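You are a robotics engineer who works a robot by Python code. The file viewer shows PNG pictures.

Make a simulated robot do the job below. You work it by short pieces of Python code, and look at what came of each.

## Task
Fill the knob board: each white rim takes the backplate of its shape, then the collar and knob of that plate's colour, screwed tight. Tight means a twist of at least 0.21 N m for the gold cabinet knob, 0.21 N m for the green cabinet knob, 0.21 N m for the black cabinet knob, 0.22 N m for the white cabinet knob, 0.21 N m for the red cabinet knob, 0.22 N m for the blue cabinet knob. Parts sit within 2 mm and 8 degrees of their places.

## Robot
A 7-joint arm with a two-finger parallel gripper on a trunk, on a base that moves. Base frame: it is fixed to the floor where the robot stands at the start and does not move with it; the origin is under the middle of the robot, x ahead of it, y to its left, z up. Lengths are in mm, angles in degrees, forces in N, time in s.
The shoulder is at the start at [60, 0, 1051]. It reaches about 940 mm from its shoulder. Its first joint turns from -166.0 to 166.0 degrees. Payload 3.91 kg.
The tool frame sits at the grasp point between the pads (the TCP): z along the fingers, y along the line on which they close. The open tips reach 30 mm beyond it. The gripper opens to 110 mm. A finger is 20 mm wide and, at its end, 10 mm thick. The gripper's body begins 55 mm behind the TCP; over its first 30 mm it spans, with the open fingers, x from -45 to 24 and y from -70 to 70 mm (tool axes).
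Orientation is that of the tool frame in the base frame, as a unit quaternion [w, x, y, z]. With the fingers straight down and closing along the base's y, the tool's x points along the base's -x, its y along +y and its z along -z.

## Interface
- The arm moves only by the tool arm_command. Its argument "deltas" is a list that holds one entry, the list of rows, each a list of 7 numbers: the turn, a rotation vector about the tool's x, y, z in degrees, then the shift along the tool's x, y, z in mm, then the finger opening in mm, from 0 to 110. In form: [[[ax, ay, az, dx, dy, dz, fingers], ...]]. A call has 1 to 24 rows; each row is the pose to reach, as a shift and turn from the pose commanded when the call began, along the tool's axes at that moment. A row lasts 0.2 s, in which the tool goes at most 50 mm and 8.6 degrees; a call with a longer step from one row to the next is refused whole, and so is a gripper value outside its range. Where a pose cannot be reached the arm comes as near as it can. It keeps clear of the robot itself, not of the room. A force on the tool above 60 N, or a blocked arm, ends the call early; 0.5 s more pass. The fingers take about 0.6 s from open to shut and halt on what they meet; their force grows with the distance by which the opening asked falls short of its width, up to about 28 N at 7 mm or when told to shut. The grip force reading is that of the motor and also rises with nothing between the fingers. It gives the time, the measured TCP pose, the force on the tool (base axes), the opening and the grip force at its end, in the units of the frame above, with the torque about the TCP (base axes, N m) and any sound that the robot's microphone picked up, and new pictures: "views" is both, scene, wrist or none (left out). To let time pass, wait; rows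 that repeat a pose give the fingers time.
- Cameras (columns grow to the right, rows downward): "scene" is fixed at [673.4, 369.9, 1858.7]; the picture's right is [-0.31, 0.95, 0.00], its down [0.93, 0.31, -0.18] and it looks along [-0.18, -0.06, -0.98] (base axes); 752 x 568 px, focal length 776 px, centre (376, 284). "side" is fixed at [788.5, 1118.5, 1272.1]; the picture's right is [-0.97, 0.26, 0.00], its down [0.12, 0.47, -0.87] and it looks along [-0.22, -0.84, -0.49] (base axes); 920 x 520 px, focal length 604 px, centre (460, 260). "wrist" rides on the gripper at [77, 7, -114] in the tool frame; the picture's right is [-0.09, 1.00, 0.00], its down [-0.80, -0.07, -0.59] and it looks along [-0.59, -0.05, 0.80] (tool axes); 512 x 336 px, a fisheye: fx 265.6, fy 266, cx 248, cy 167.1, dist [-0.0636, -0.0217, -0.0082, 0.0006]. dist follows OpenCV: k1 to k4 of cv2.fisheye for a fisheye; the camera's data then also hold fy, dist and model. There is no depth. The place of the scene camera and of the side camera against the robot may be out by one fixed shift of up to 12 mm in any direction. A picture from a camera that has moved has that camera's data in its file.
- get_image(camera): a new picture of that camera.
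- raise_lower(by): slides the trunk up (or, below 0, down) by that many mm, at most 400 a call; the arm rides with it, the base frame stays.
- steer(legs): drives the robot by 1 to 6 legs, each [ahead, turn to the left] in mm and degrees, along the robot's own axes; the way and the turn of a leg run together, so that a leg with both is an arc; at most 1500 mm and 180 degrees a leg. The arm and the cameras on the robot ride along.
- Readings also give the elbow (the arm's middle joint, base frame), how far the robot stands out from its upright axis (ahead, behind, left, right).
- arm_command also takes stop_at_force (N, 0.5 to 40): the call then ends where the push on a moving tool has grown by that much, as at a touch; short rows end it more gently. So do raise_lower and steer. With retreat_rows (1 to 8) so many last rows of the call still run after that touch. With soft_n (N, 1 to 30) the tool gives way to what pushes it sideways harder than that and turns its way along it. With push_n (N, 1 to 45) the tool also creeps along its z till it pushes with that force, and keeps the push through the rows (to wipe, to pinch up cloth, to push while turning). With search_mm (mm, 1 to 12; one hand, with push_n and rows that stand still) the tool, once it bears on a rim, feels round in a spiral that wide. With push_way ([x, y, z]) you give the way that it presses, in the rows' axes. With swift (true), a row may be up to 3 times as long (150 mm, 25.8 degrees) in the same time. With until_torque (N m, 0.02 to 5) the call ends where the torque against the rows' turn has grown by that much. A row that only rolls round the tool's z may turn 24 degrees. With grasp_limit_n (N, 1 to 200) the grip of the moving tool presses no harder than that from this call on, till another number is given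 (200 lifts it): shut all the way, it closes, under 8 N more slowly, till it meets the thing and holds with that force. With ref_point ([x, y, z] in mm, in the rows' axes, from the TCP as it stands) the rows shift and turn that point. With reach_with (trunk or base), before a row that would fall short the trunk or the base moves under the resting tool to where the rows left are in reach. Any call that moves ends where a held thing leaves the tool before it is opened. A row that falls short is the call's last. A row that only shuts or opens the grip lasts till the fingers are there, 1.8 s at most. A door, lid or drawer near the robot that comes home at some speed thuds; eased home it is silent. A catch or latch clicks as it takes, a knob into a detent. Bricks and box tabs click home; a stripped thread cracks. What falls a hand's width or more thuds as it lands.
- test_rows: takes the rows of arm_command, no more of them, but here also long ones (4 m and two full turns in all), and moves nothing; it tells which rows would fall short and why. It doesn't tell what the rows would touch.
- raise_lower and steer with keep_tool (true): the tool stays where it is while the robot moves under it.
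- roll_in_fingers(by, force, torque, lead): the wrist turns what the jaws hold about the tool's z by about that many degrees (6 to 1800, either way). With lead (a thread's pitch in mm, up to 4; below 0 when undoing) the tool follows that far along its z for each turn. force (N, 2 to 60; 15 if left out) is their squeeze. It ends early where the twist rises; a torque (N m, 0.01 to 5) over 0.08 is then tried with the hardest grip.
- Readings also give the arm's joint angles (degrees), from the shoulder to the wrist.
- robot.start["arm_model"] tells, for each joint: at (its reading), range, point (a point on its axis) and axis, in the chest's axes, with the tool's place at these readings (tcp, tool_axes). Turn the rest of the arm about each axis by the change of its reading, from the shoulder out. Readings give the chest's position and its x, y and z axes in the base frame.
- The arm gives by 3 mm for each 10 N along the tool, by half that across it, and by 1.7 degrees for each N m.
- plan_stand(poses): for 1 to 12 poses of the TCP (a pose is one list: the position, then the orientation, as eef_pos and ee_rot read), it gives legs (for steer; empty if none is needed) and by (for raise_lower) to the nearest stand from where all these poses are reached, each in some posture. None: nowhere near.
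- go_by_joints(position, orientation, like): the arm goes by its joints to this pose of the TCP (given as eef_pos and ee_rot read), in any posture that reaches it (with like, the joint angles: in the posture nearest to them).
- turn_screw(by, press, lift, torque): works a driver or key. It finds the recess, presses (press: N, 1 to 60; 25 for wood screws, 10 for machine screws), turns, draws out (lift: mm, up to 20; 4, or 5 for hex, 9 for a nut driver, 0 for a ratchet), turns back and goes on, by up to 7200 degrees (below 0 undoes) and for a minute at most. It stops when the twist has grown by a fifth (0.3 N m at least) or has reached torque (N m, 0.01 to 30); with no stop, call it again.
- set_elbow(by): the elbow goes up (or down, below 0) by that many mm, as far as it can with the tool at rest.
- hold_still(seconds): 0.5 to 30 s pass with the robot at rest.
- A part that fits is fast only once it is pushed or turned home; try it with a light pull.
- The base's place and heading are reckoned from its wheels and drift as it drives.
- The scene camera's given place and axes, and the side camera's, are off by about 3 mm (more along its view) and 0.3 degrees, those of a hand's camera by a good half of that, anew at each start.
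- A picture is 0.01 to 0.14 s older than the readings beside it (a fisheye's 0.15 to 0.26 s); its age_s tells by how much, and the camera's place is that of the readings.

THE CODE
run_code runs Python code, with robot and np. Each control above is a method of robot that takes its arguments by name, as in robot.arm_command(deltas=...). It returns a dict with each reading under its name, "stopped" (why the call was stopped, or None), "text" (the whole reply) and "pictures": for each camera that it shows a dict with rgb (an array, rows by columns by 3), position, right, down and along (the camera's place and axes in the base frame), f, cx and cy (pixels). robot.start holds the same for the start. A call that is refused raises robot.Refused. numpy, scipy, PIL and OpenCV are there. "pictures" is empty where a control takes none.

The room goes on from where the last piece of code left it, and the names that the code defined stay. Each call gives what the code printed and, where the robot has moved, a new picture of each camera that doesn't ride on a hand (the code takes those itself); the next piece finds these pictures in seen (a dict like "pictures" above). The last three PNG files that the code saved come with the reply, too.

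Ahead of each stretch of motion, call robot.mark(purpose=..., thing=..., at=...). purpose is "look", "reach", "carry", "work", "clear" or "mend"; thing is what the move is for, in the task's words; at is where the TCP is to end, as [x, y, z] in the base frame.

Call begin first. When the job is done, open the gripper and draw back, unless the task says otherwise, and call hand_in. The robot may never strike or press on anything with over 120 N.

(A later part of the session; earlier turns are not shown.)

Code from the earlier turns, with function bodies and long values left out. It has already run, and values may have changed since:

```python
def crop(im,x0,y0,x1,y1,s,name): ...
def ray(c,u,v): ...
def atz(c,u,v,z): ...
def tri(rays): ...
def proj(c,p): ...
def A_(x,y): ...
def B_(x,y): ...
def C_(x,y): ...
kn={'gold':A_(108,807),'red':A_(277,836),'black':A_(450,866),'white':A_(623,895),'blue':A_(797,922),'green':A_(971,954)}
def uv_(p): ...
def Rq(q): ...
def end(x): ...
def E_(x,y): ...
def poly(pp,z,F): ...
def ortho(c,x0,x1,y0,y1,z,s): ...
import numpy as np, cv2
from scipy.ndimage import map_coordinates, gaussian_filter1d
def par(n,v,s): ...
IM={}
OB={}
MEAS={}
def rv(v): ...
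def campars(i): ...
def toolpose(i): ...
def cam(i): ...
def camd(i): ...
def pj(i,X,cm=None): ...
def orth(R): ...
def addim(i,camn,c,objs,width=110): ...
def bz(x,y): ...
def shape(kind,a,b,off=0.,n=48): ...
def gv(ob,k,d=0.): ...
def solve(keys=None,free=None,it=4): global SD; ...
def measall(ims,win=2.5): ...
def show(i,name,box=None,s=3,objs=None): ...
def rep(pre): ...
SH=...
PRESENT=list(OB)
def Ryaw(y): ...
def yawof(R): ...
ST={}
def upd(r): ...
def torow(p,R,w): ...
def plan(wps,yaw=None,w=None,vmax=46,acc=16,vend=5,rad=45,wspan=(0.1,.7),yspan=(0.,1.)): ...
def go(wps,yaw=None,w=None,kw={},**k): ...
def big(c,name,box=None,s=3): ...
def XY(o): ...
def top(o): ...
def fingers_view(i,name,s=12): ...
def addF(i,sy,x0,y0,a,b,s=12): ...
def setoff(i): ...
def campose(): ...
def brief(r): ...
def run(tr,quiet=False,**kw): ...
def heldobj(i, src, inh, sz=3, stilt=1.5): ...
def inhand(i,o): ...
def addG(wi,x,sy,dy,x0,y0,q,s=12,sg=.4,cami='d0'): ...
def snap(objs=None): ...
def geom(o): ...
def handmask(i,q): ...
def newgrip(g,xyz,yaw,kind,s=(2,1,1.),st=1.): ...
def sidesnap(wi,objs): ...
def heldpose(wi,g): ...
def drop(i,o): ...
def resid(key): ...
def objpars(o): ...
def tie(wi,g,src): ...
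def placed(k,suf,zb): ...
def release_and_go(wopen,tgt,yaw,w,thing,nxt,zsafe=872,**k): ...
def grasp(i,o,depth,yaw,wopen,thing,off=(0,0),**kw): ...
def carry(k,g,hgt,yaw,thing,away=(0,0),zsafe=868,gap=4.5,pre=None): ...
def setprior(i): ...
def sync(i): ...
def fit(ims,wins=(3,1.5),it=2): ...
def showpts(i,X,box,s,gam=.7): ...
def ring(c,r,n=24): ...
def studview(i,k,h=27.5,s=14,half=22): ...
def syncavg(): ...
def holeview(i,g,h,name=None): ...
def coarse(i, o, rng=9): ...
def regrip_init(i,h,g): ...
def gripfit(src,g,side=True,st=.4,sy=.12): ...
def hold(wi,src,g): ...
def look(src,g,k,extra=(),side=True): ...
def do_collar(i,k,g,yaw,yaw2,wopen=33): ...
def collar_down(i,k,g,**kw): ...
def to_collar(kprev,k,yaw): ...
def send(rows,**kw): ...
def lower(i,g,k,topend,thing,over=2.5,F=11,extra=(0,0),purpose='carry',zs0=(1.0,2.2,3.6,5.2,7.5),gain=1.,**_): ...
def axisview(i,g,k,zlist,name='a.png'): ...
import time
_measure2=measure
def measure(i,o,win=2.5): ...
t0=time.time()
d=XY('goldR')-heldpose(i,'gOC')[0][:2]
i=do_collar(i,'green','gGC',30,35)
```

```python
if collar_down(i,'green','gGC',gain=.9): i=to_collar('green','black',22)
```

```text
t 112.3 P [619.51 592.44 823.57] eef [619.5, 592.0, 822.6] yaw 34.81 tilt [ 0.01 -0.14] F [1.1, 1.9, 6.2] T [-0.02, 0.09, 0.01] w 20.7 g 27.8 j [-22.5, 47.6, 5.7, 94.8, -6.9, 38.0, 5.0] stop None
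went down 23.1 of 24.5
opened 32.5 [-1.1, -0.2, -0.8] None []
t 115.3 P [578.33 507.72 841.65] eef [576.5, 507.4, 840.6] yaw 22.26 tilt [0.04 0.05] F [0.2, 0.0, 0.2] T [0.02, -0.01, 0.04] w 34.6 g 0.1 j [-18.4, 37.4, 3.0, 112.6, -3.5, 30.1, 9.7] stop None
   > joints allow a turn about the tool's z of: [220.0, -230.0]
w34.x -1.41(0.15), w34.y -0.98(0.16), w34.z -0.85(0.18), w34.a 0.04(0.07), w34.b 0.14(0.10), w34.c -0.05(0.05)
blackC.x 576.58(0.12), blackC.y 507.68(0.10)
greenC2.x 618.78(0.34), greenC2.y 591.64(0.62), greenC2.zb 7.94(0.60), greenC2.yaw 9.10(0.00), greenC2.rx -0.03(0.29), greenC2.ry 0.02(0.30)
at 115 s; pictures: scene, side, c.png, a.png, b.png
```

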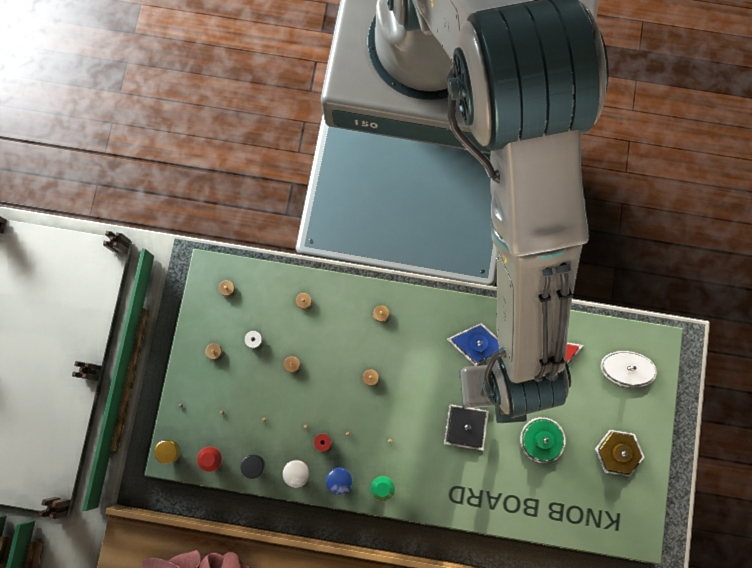

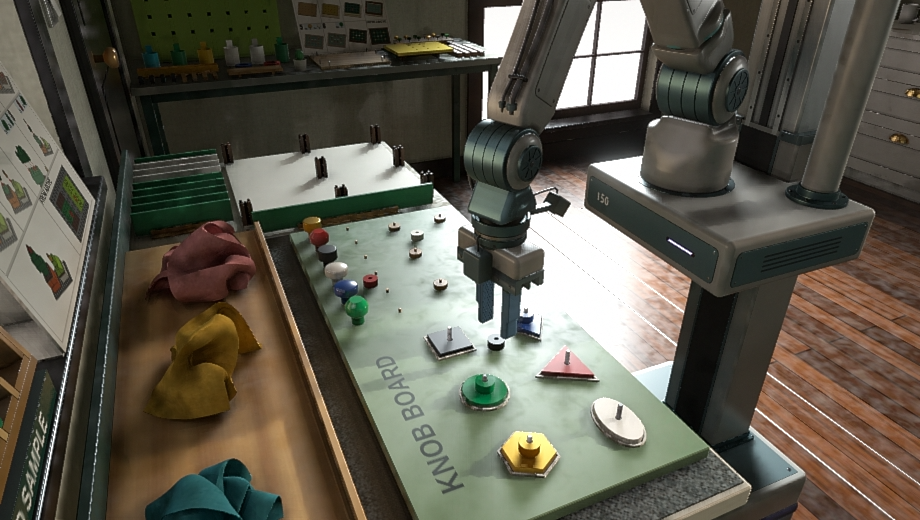

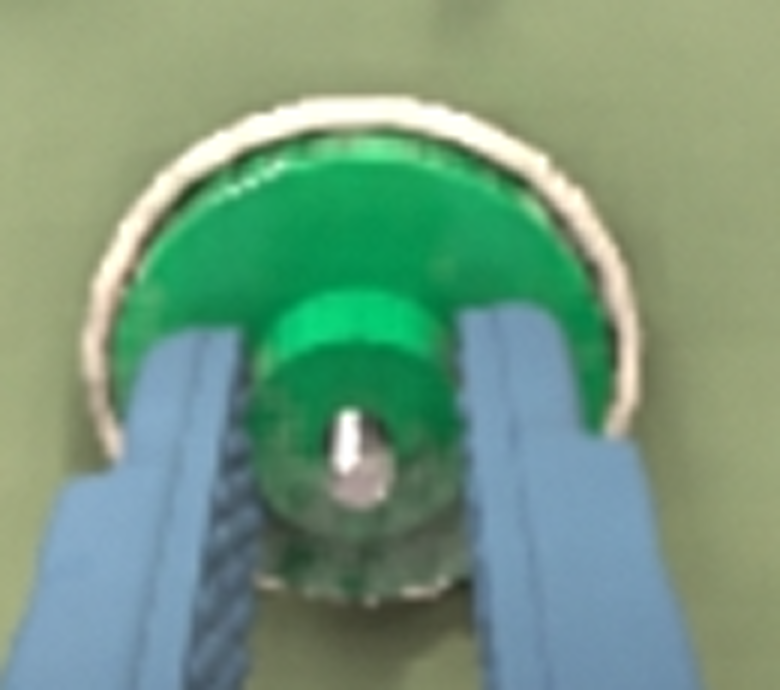

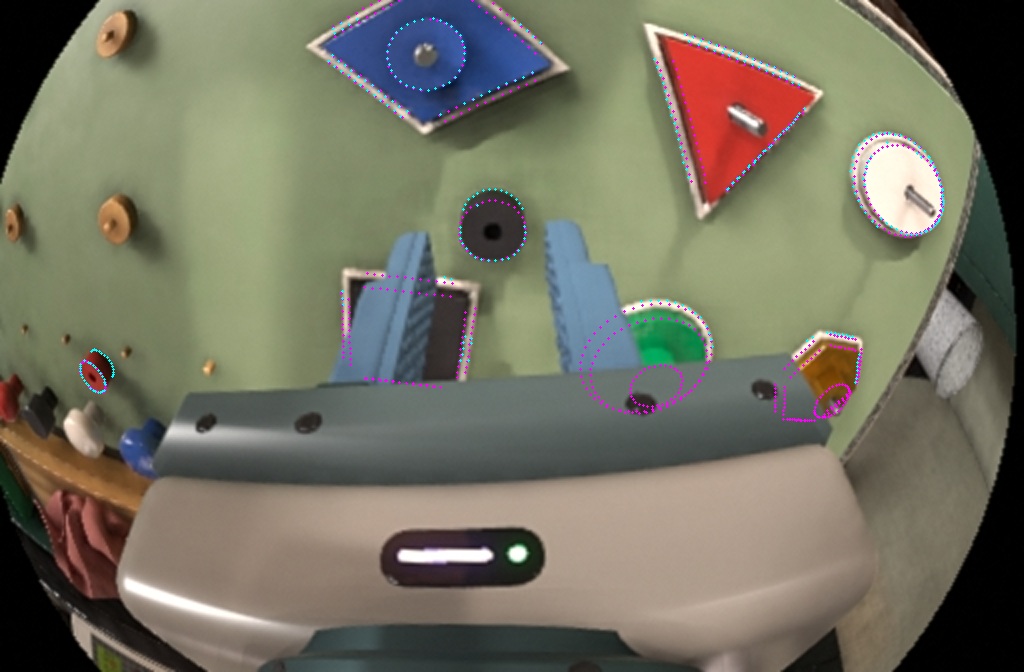

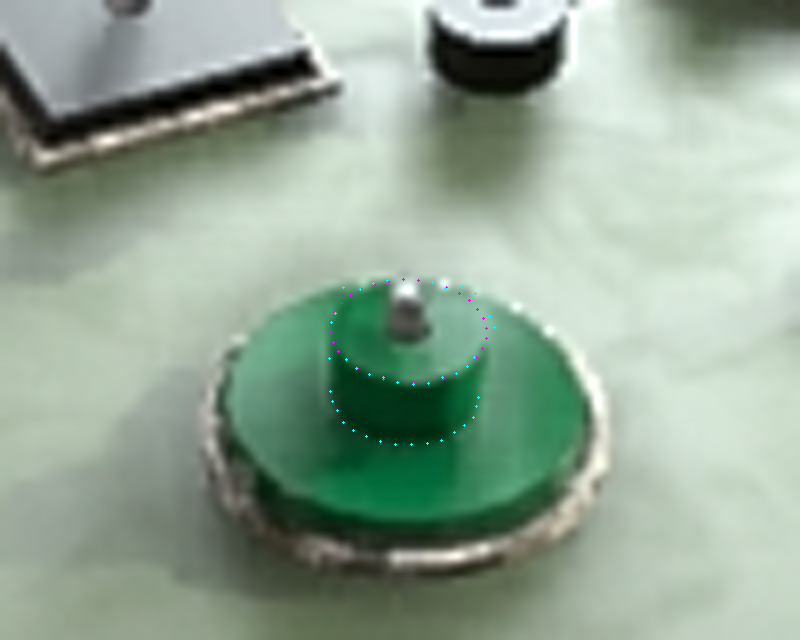

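```python
i=do_collar(i,'black','gKC',22,26);axisview(i,'gKC','black',[7.5,18],'c.png')
```

```text
target [576.6 507.7 815.5] 5
t 116.8 P [576.72 507.39 817.23] eef [576.0, 507.4, 815.7] yaw 21.73 tilt [0.01 0.06] F [0.2, 0.8, 0.1] T [-0.01, 0.01, 0.01] w 21.8 g 28.4 j [-18.9, 40.7, 2.6, 112.3, -3.6, 27.2, 10.3] stop None
   > joints allow a turn about the tool's z of: [220.0, -230.0]
coarse shift [-1.  2.]
gKC.x -1.14(0.21), gKC.y 0.05(0.10), gKC.z 21.87(0.33), gKC.yaw -21.73(0.00), gKC.rx -0.01(0.40), gKC.ry 0.07(0.39)
w35.x -0.75(0.12), w35.y -0.46(0.14), w35.z -1.92(0.17), w35.a -0.02(0.07), w35.b 0.09(0.10), w35.c 0.03(0.05)
rows 7 target [633.9 487.4 846.1]
t 118.5 P [634.29 487.67 846.28] eef [633.4, 488.0, 844.6] yaw 26.10 tilt [ 0.22 -0.14] F [-0.2, 0.5, 0.0] T [-0.06, 0.0, -0.02] w 21.8 g 27.9 j [-12.8, 40.9, 4.1, 103.8, -4.5, 35.3, 1.6] stop None
gKC.x -1.13(0.18), gKC.y 0.04(0.09), gKC.z 21.93(0.32), gKC.yaw -21.73(0.00), gKC.rx -0.04(0.39), gKC.ry 0.17(0.37)
w36.x 0.42(0.18), w36.y 0.52(0.17), w36.z 1.52(0.17), w36.a -0.03(0.06), w36.b 0.00(0.09), w36.c -0.09(0.05)
black stud [634.82 487.92] plate [634.6  487.99]
to stud [-0.94 -0.88] top over board 43.8
at 119 s; pictures: scene, side, a.png, b.png, c.png
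```

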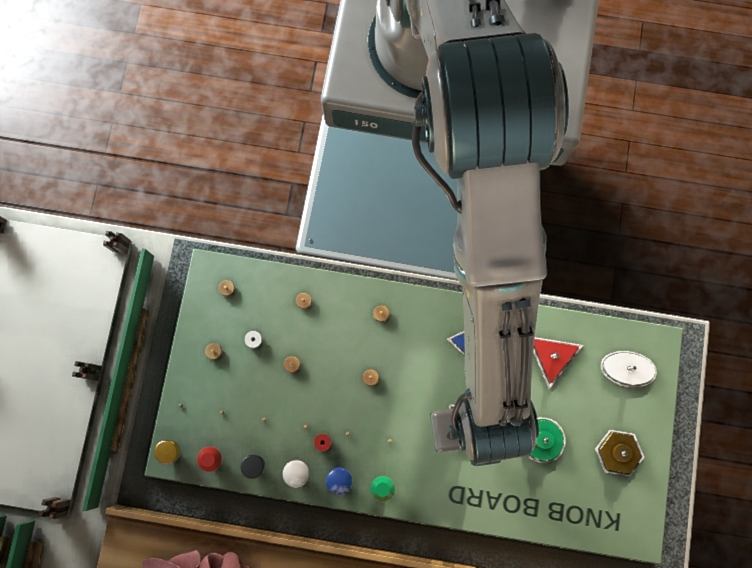

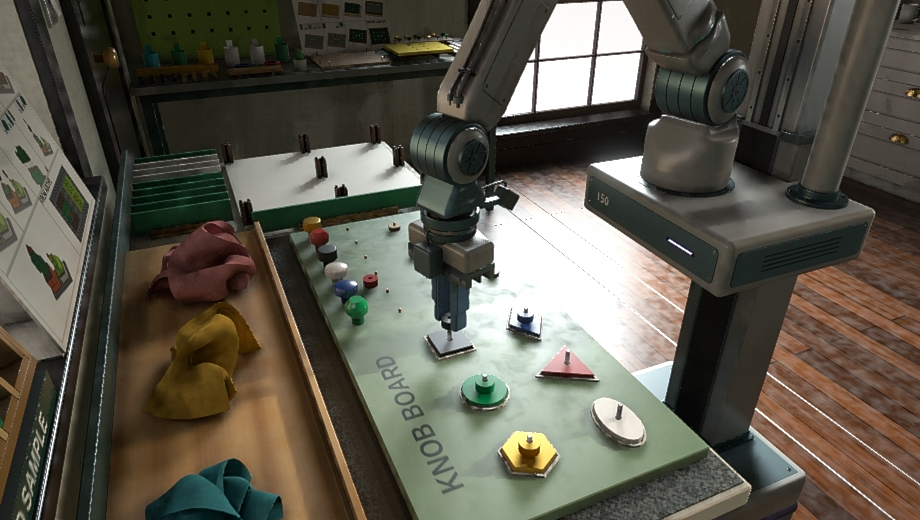

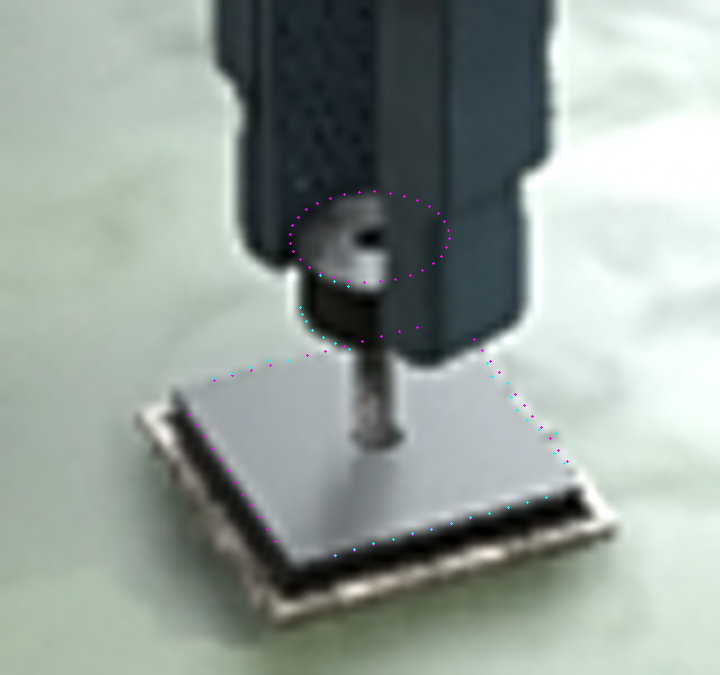

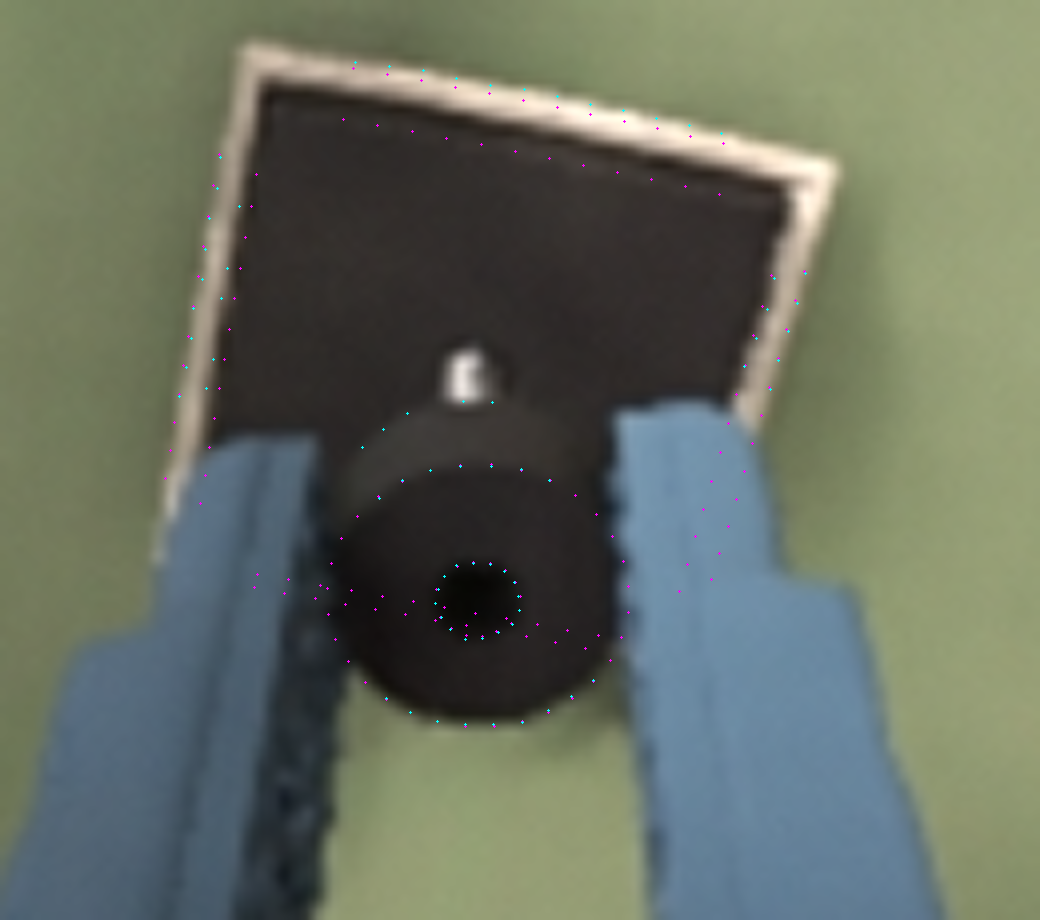

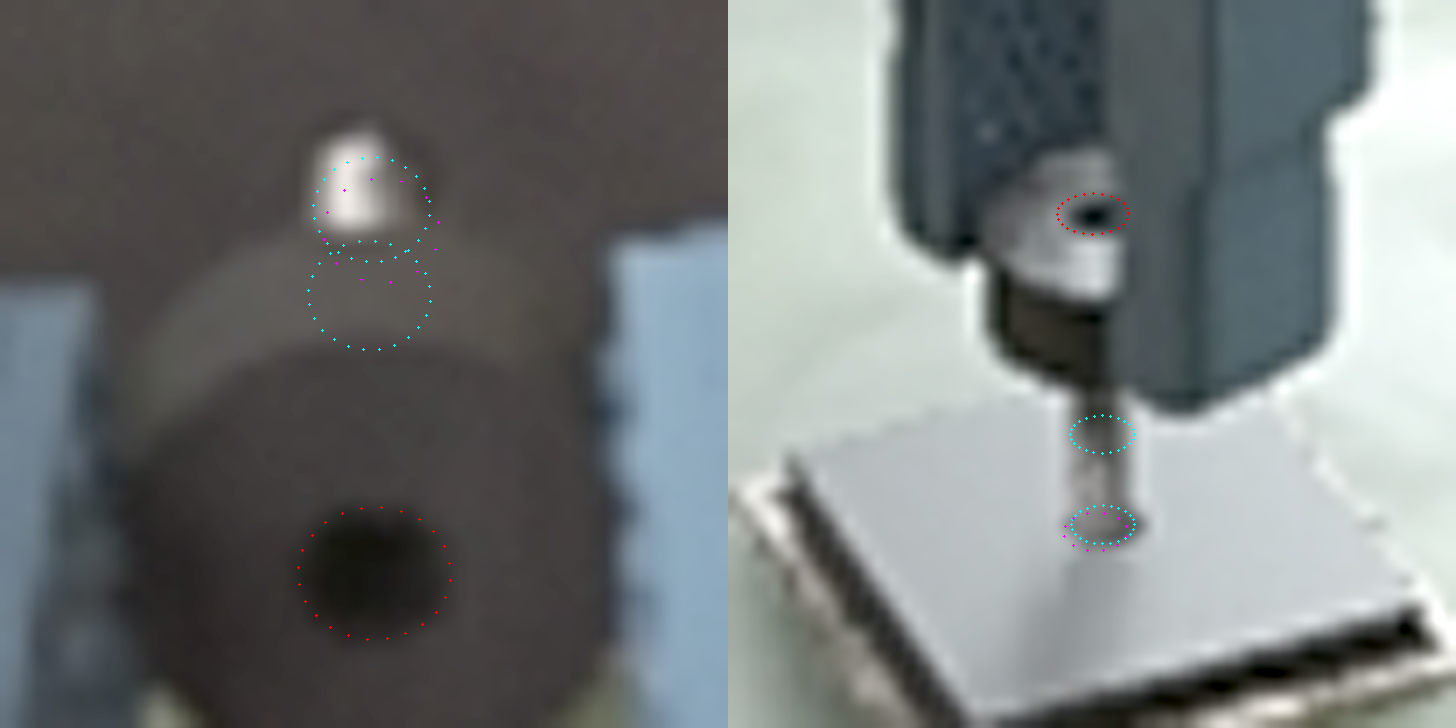

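```python
Sc=camd('s0')
print([atz(Sc,*A_(*q),787).round(1)[:2] for q in[(661,706),(830,735)]],XY('redC'))
KN={k:atz(Sc,*v,812)[:2] for k,v in kn.items()};print({k:v.round(1) for k,v in KN.items()})
if collar_down(i,'black','gKC'): i=to_collar('black','red',9)
```

```text
[array([702.1, 279.4]), array([693.5, 337. ])] [714.70729926 308.87156684]
{'gold': array([789.1, 118.7]), 'red': array([780.6, 175. ]), 'black': array([772. , 232.5]), 'white': array([763.1, 289.6]), 'blue': array([753.5, 346.7]), 'green': array([745.5, 404. ])}
t 121.1 P [633.76 487.64 823.4 ] eef [633.1, 486.8, 823.4] yaw 26.00 tilt [ 0.26 -0.45] F [1.3, 0.0, 10.3] T [-0.02, -0.02, 0.01] w 21.4 g 27.7 j [-13.0, 43.5, 3.8, 103.8, -4.8, 32.6, 1.8] stop None
went down 24.4 of 25.2
opened 32.4 [-0.7, -0.4, -0.1] None []
t 124.4 P [715.3  310.23 841.03] eef [715.2, 308.4, 842.0] yaw 9.29 tilt [-0.09  0.27] F [0.5, 0.2, 0.4] T [-0.01, 0.0, 0.01] w 34.4 g 0.1 j [5.3, 45.4, 0.5, 94.8, -0.8, 40.1, -5.6] stop None
   > joints allow a turn about the tool's z of: [220.0, -210.0]
w37.x -0.60(0.22), w37.y -1.45(0.23), w37.z 0.07(0.33), w37.a -0.05(0.10), w37.b 0.02(0.11), w37.c 0.02(0.07)
redC.x 714.76(0.19), redC.y 308.96(0.18)
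blackC2.x 634.37(0.32), blackC2.y 487.88(0.38), blackC2.zb 7.41(0.32), blackC2.yaw 53.66(0.00), blackC2.rx -0.02(0.29), blackC2.ry -0.01(0.30)
at 124 s; pictures: scene, side, c.png, a.png, b.png
```

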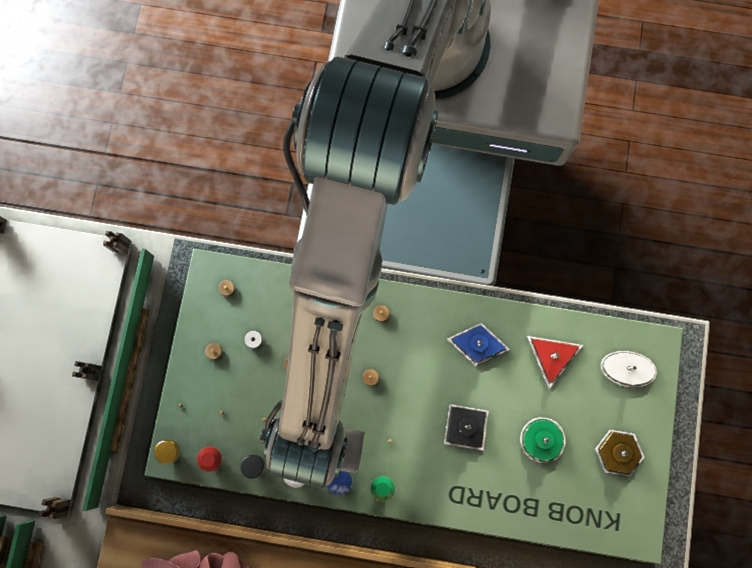

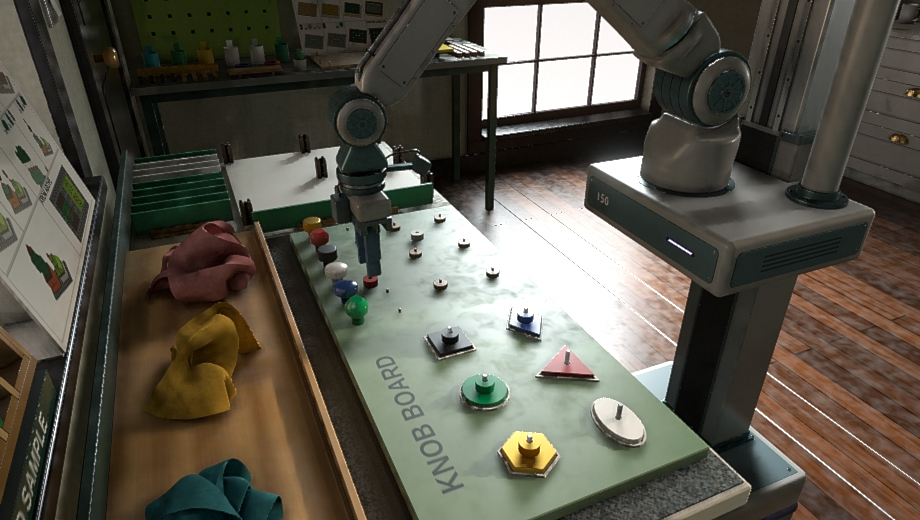

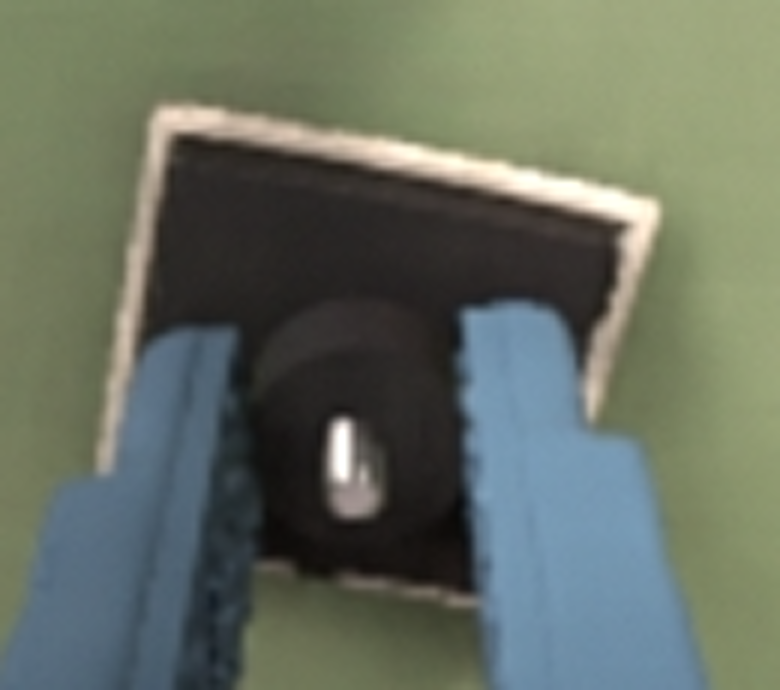

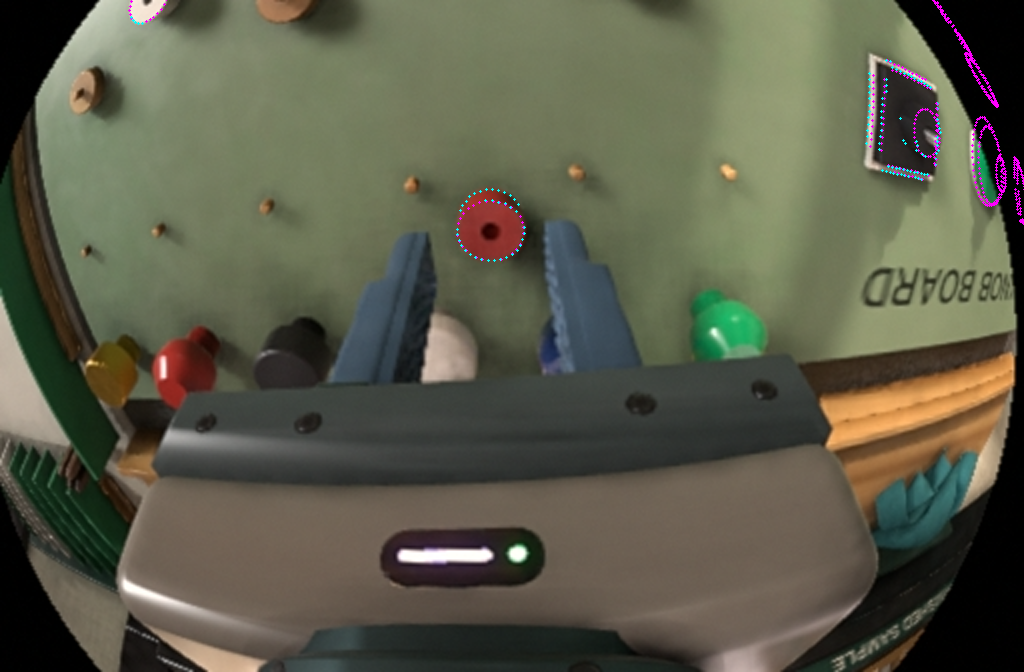

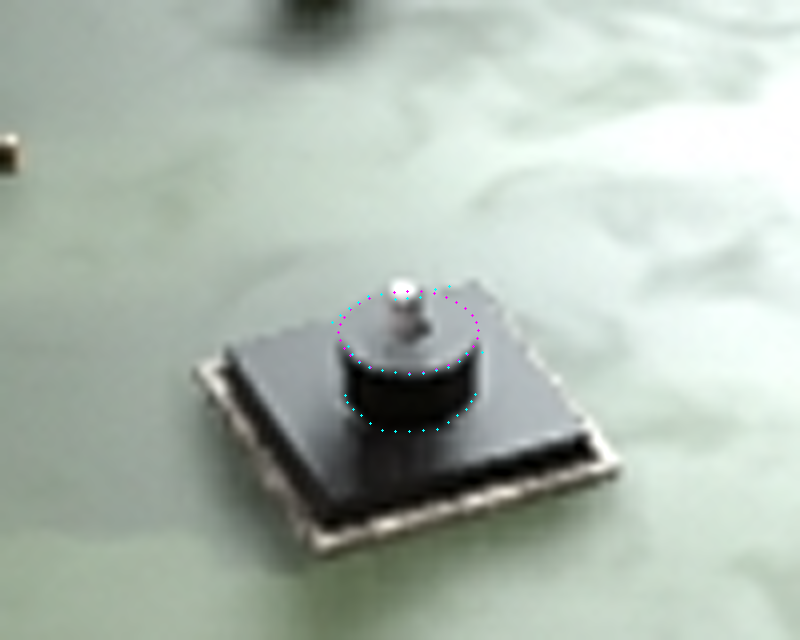

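```python
i=do_collar(i,'red','gRC',9,40);axisview(i,'gRC','red',[7.5,18],'c.png')
```

```text
target [714.8 309.  815.4] 5
t 126.0 P [714.53 309.3  815.83] eef [713.4, 307.1, 814.9] yaw 8.81 tilt [-0.09 -0.32] F [0.6, 0.3, 0.3] T [-0.01, 0.01, 0.02] w 21.7 g 27.9 j [5.3, 48.0, 0.5, 95.0, -0.6, 36.8, -5.2] stop None
   > joints allow a turn about the tool's z of: [220.0, -210.0]
coarse shift [ 0.  -0.5]
gRC.x -0.46(0.28), gRC.y 0.02(0.10), gRC.z 21.87(0.47), gRC.yaw -8.81(0.00), gRC.rx -0.02(0.40), gRC.ry 0.02(0.39)
w38.x -0.39(0.38), w38.y -0.88(0.43), w38.z -0.55(0.38), w38.a 0.01(0.11), w38.b -0.00(0.12), w38.c -0.11(0.13)
rows 13 target [504.9 574.  846.1]
t 129.1 P [505.73 574.91 846.93] eef [505.3, 573.5, 846.4] yaw 40.01 tilt [-0.06  0.11] F [-0.4, -0.3, 0.1] T [0.0, 0.02, -0.04] w 21.7 g 27.4 j [-27.0, 35.2, 7.2, 116.4, -8.4, 29.1, 8.4] stop None
   > joints allow a turn about the tool's z of: [230.0, -230.0]
gRC.x -0.56(0.18), gRC.y 0.01(0.08), gRC.z 21.98(0.33), gRC.yaw -8.81(0.00), gRC.rx -0.03(0.39), gRC.ry 0.17(0.36)
w39.x -0.67(0.17), w39.y -0.32(0.20), w39.z -0.12(0.24), w39.a 0.03(0.10), w39.b 0.03(0.10), w39.c 0.01(0.07)
red stud [505.27 574.31] plate [504.85 574.8 ]
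to stud [-0.15 -0.64] top over board 42.8
at 129 s; pictures: scene, side, a.png, b.png, c.png
```

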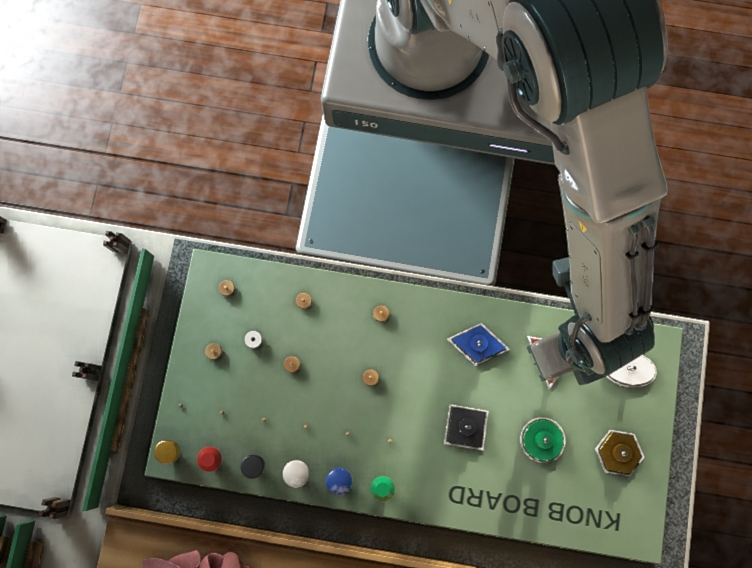

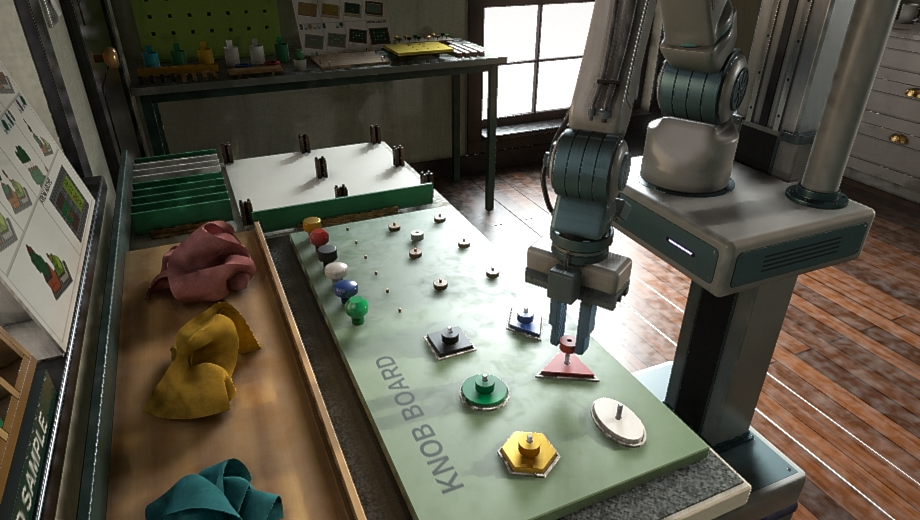

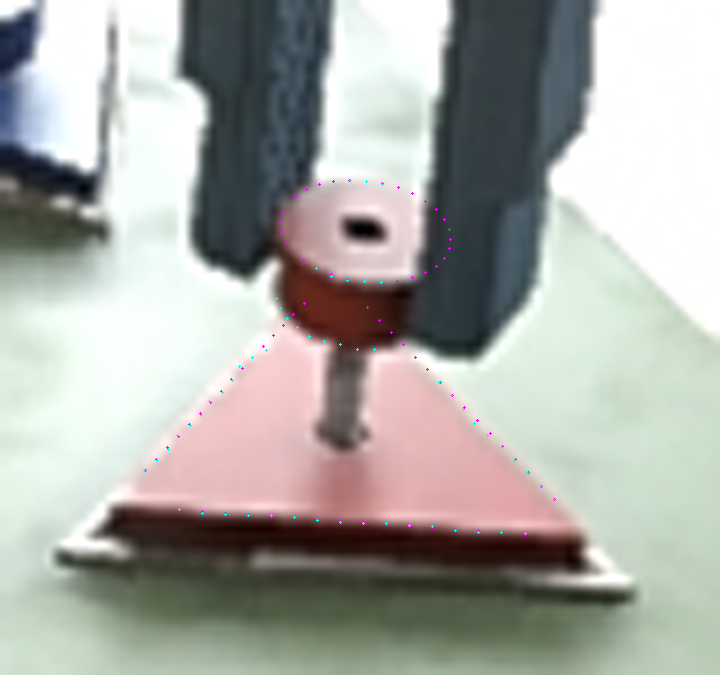

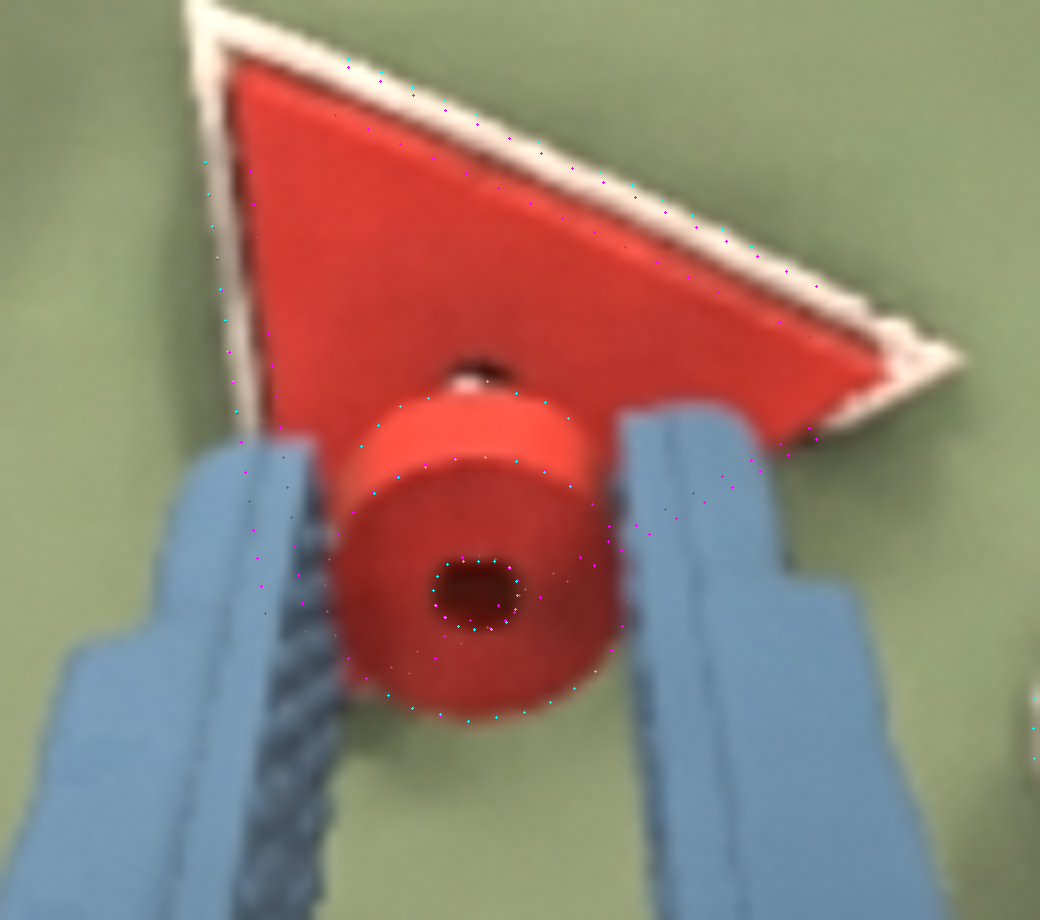

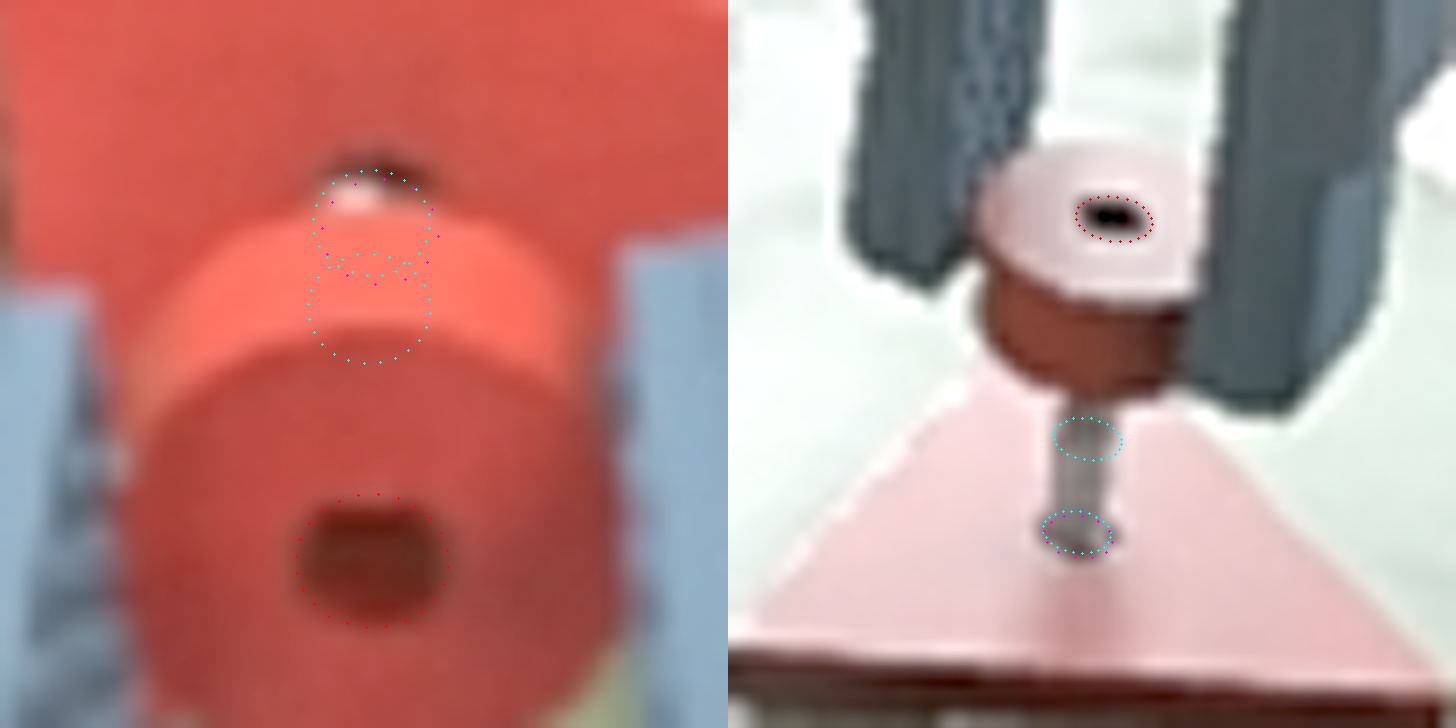

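```python
if collar_down(i,'red','gRC'): i=to_collar('red','white',-8)
```

```text
t 131.4 P [505.23 574.45 823.7 ] eef [506.5, 574.6, 823.8] yaw 39.96 tilt [-0.01  0.08] F [-0.8, 0.1, 5.9] T [0.03, -0.05, -0.02] w 21.7 g 28.1 j [-27.7, 38.2, 6.4, 116.4, -9.0, 26.0, 8.9] stop None
   > joints allow a turn about the tool's z of: [230.0, -230.0]
went down 23.1 of 24.2
opened 32.7 [-0.6, 0.9, 0.3] None []
t 135.6 P [613.49 172.2  840.98] eef [611.9, 172.7, 840.9] yaw -7.81 tilt [0.05 0.16] F [0.1, -0.6, 0.4] T [-0.01, -0.01, -0.02] w 35.0 g 0.1 j [19.7, 36.5, -2.4, 114.4, 3.0, 29.3, -8.4] stop None
   > joints allow a turn about the tool's z of: [230.0, -220.0]
w40.x -0.79(0.27), w40.y 0.00(0.24), w40.z -0.03(0.44), w40.a -0.01(0.12), w40.b 0.00(0.12), w40.c 0.00(0.18)
whiteC.x 612.55(0.20), whiteC.y 172.98(0.20)
redC2.x 505.20(0.38), redC2.y 574.25(0.59), redC2.zb 7.71(0.56), redC2.yaw 8.64(0.00), redC2.rx -0.01(0.30), redC2.ry 0.00(0.30)
at 136 s; pictures: scene, side, c.png, a.png, b.png
```

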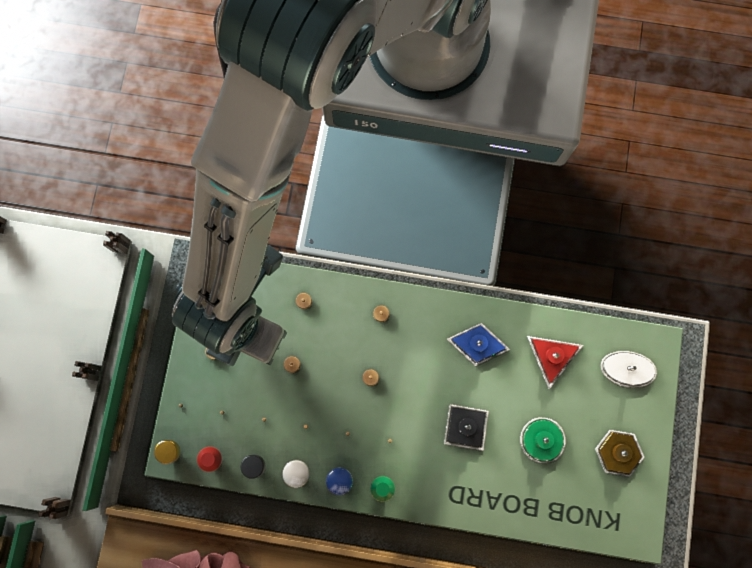

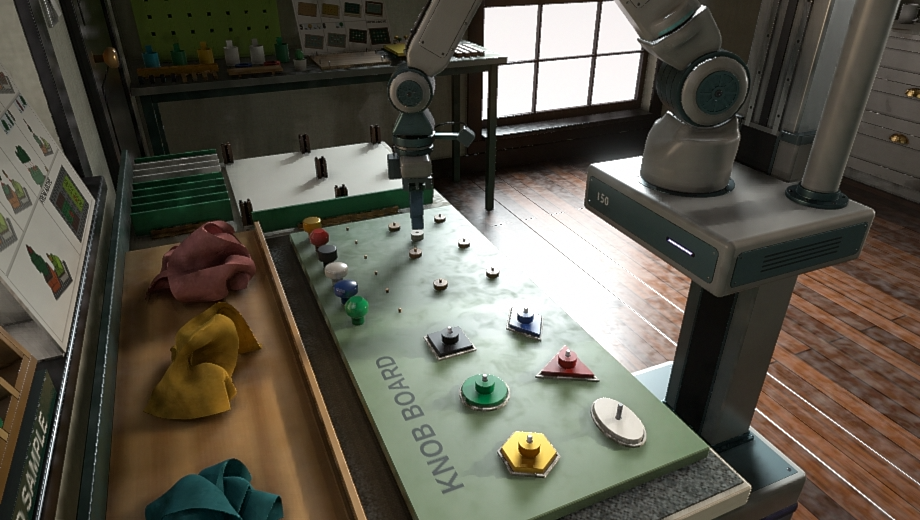

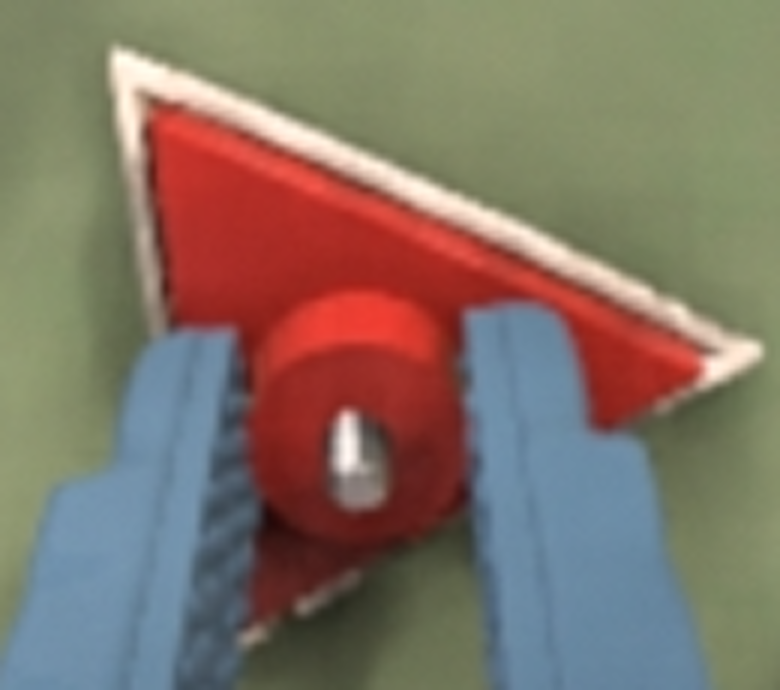

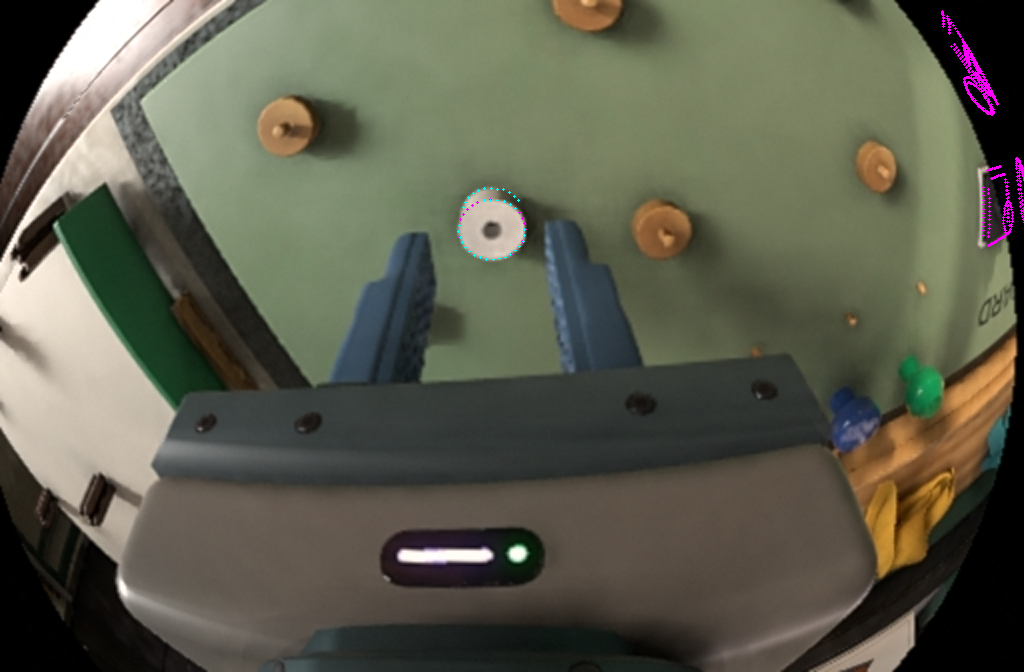

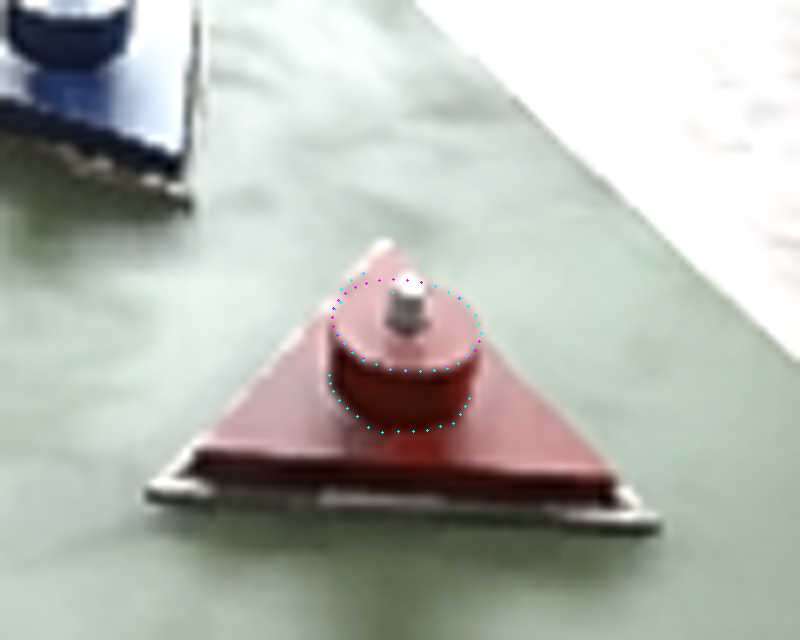

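```python
i=do_collar(i,'white','gWC',-8,48);axisview(i,'gWC','white',[7.5,18],'c.png')
```

```text
target [612.6 173.  815.4] 5
t 137.2 P [612.45 173.16 814.89] eef [612.6, 171.5, 815.0] yaw -7.84 tilt [0.05 0.07] F [0.1, 0.5, -0.7] T [0.0, -0.01, -0.02] w 22.0 g 27.9 j [19.7, 39.9, -2.2, 114.3, 3.2, 26.1, -8.4] stop None
   > joints allow a turn about the tool's z of: [230.0, -220.0]
coarse shift [0.5 1. ]
gWC.x -0.78(0.31), gWC.y 0.05(0.10), gWC.z 21.41(0.53), gWC.yaw 7.84(0.00), gWC.rx -0.02(0.40), gWC.ry -0.02(0.39)
w41.x 0.08(0.50), w41.y -0.83(0.50), w41.z -0.03(0.45), w41.a 0.00(0.12), w41.b 0.00(0.12), w41.c 0.00(0.18)
rows 17 target [489.  677.7 845.6]
t 141.1 P [491.55 679.53 845.09] eef [491.1, 678.8, 844.6] yaw 47.73 tilt [-0.04  0.18] F [-0.6, 0.0, 0.2] T [-0.03, 0.03, -0.04] w 22.0 g 27.5 j [-35.5, 41.7, 9.8, 102.9, -10.9, 36.5, 11.9] stop None
gWC.x -0.69(0.18), gWC.y 0.07(0.09), gWC.z 21.13(0.34), gWC.yaw 7.84(0.00), gWC.rx -0.03(0.39), gWC.ry 0.18(0.36)
w42.x -0.17(0.20), w42.y -0.27(0.20), w42.z 0.10(0.29), w42.a 0.00(0.09), w42.b 0.00(0.10), w42.c 0.13(0.08)
white stud [489.47 678.32] plate [489.49 677.95]
to stud [-2.26 -1.49] top over board 42.1
at 141 s; pictures: scene, side, a.png, b.png, c.png
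```

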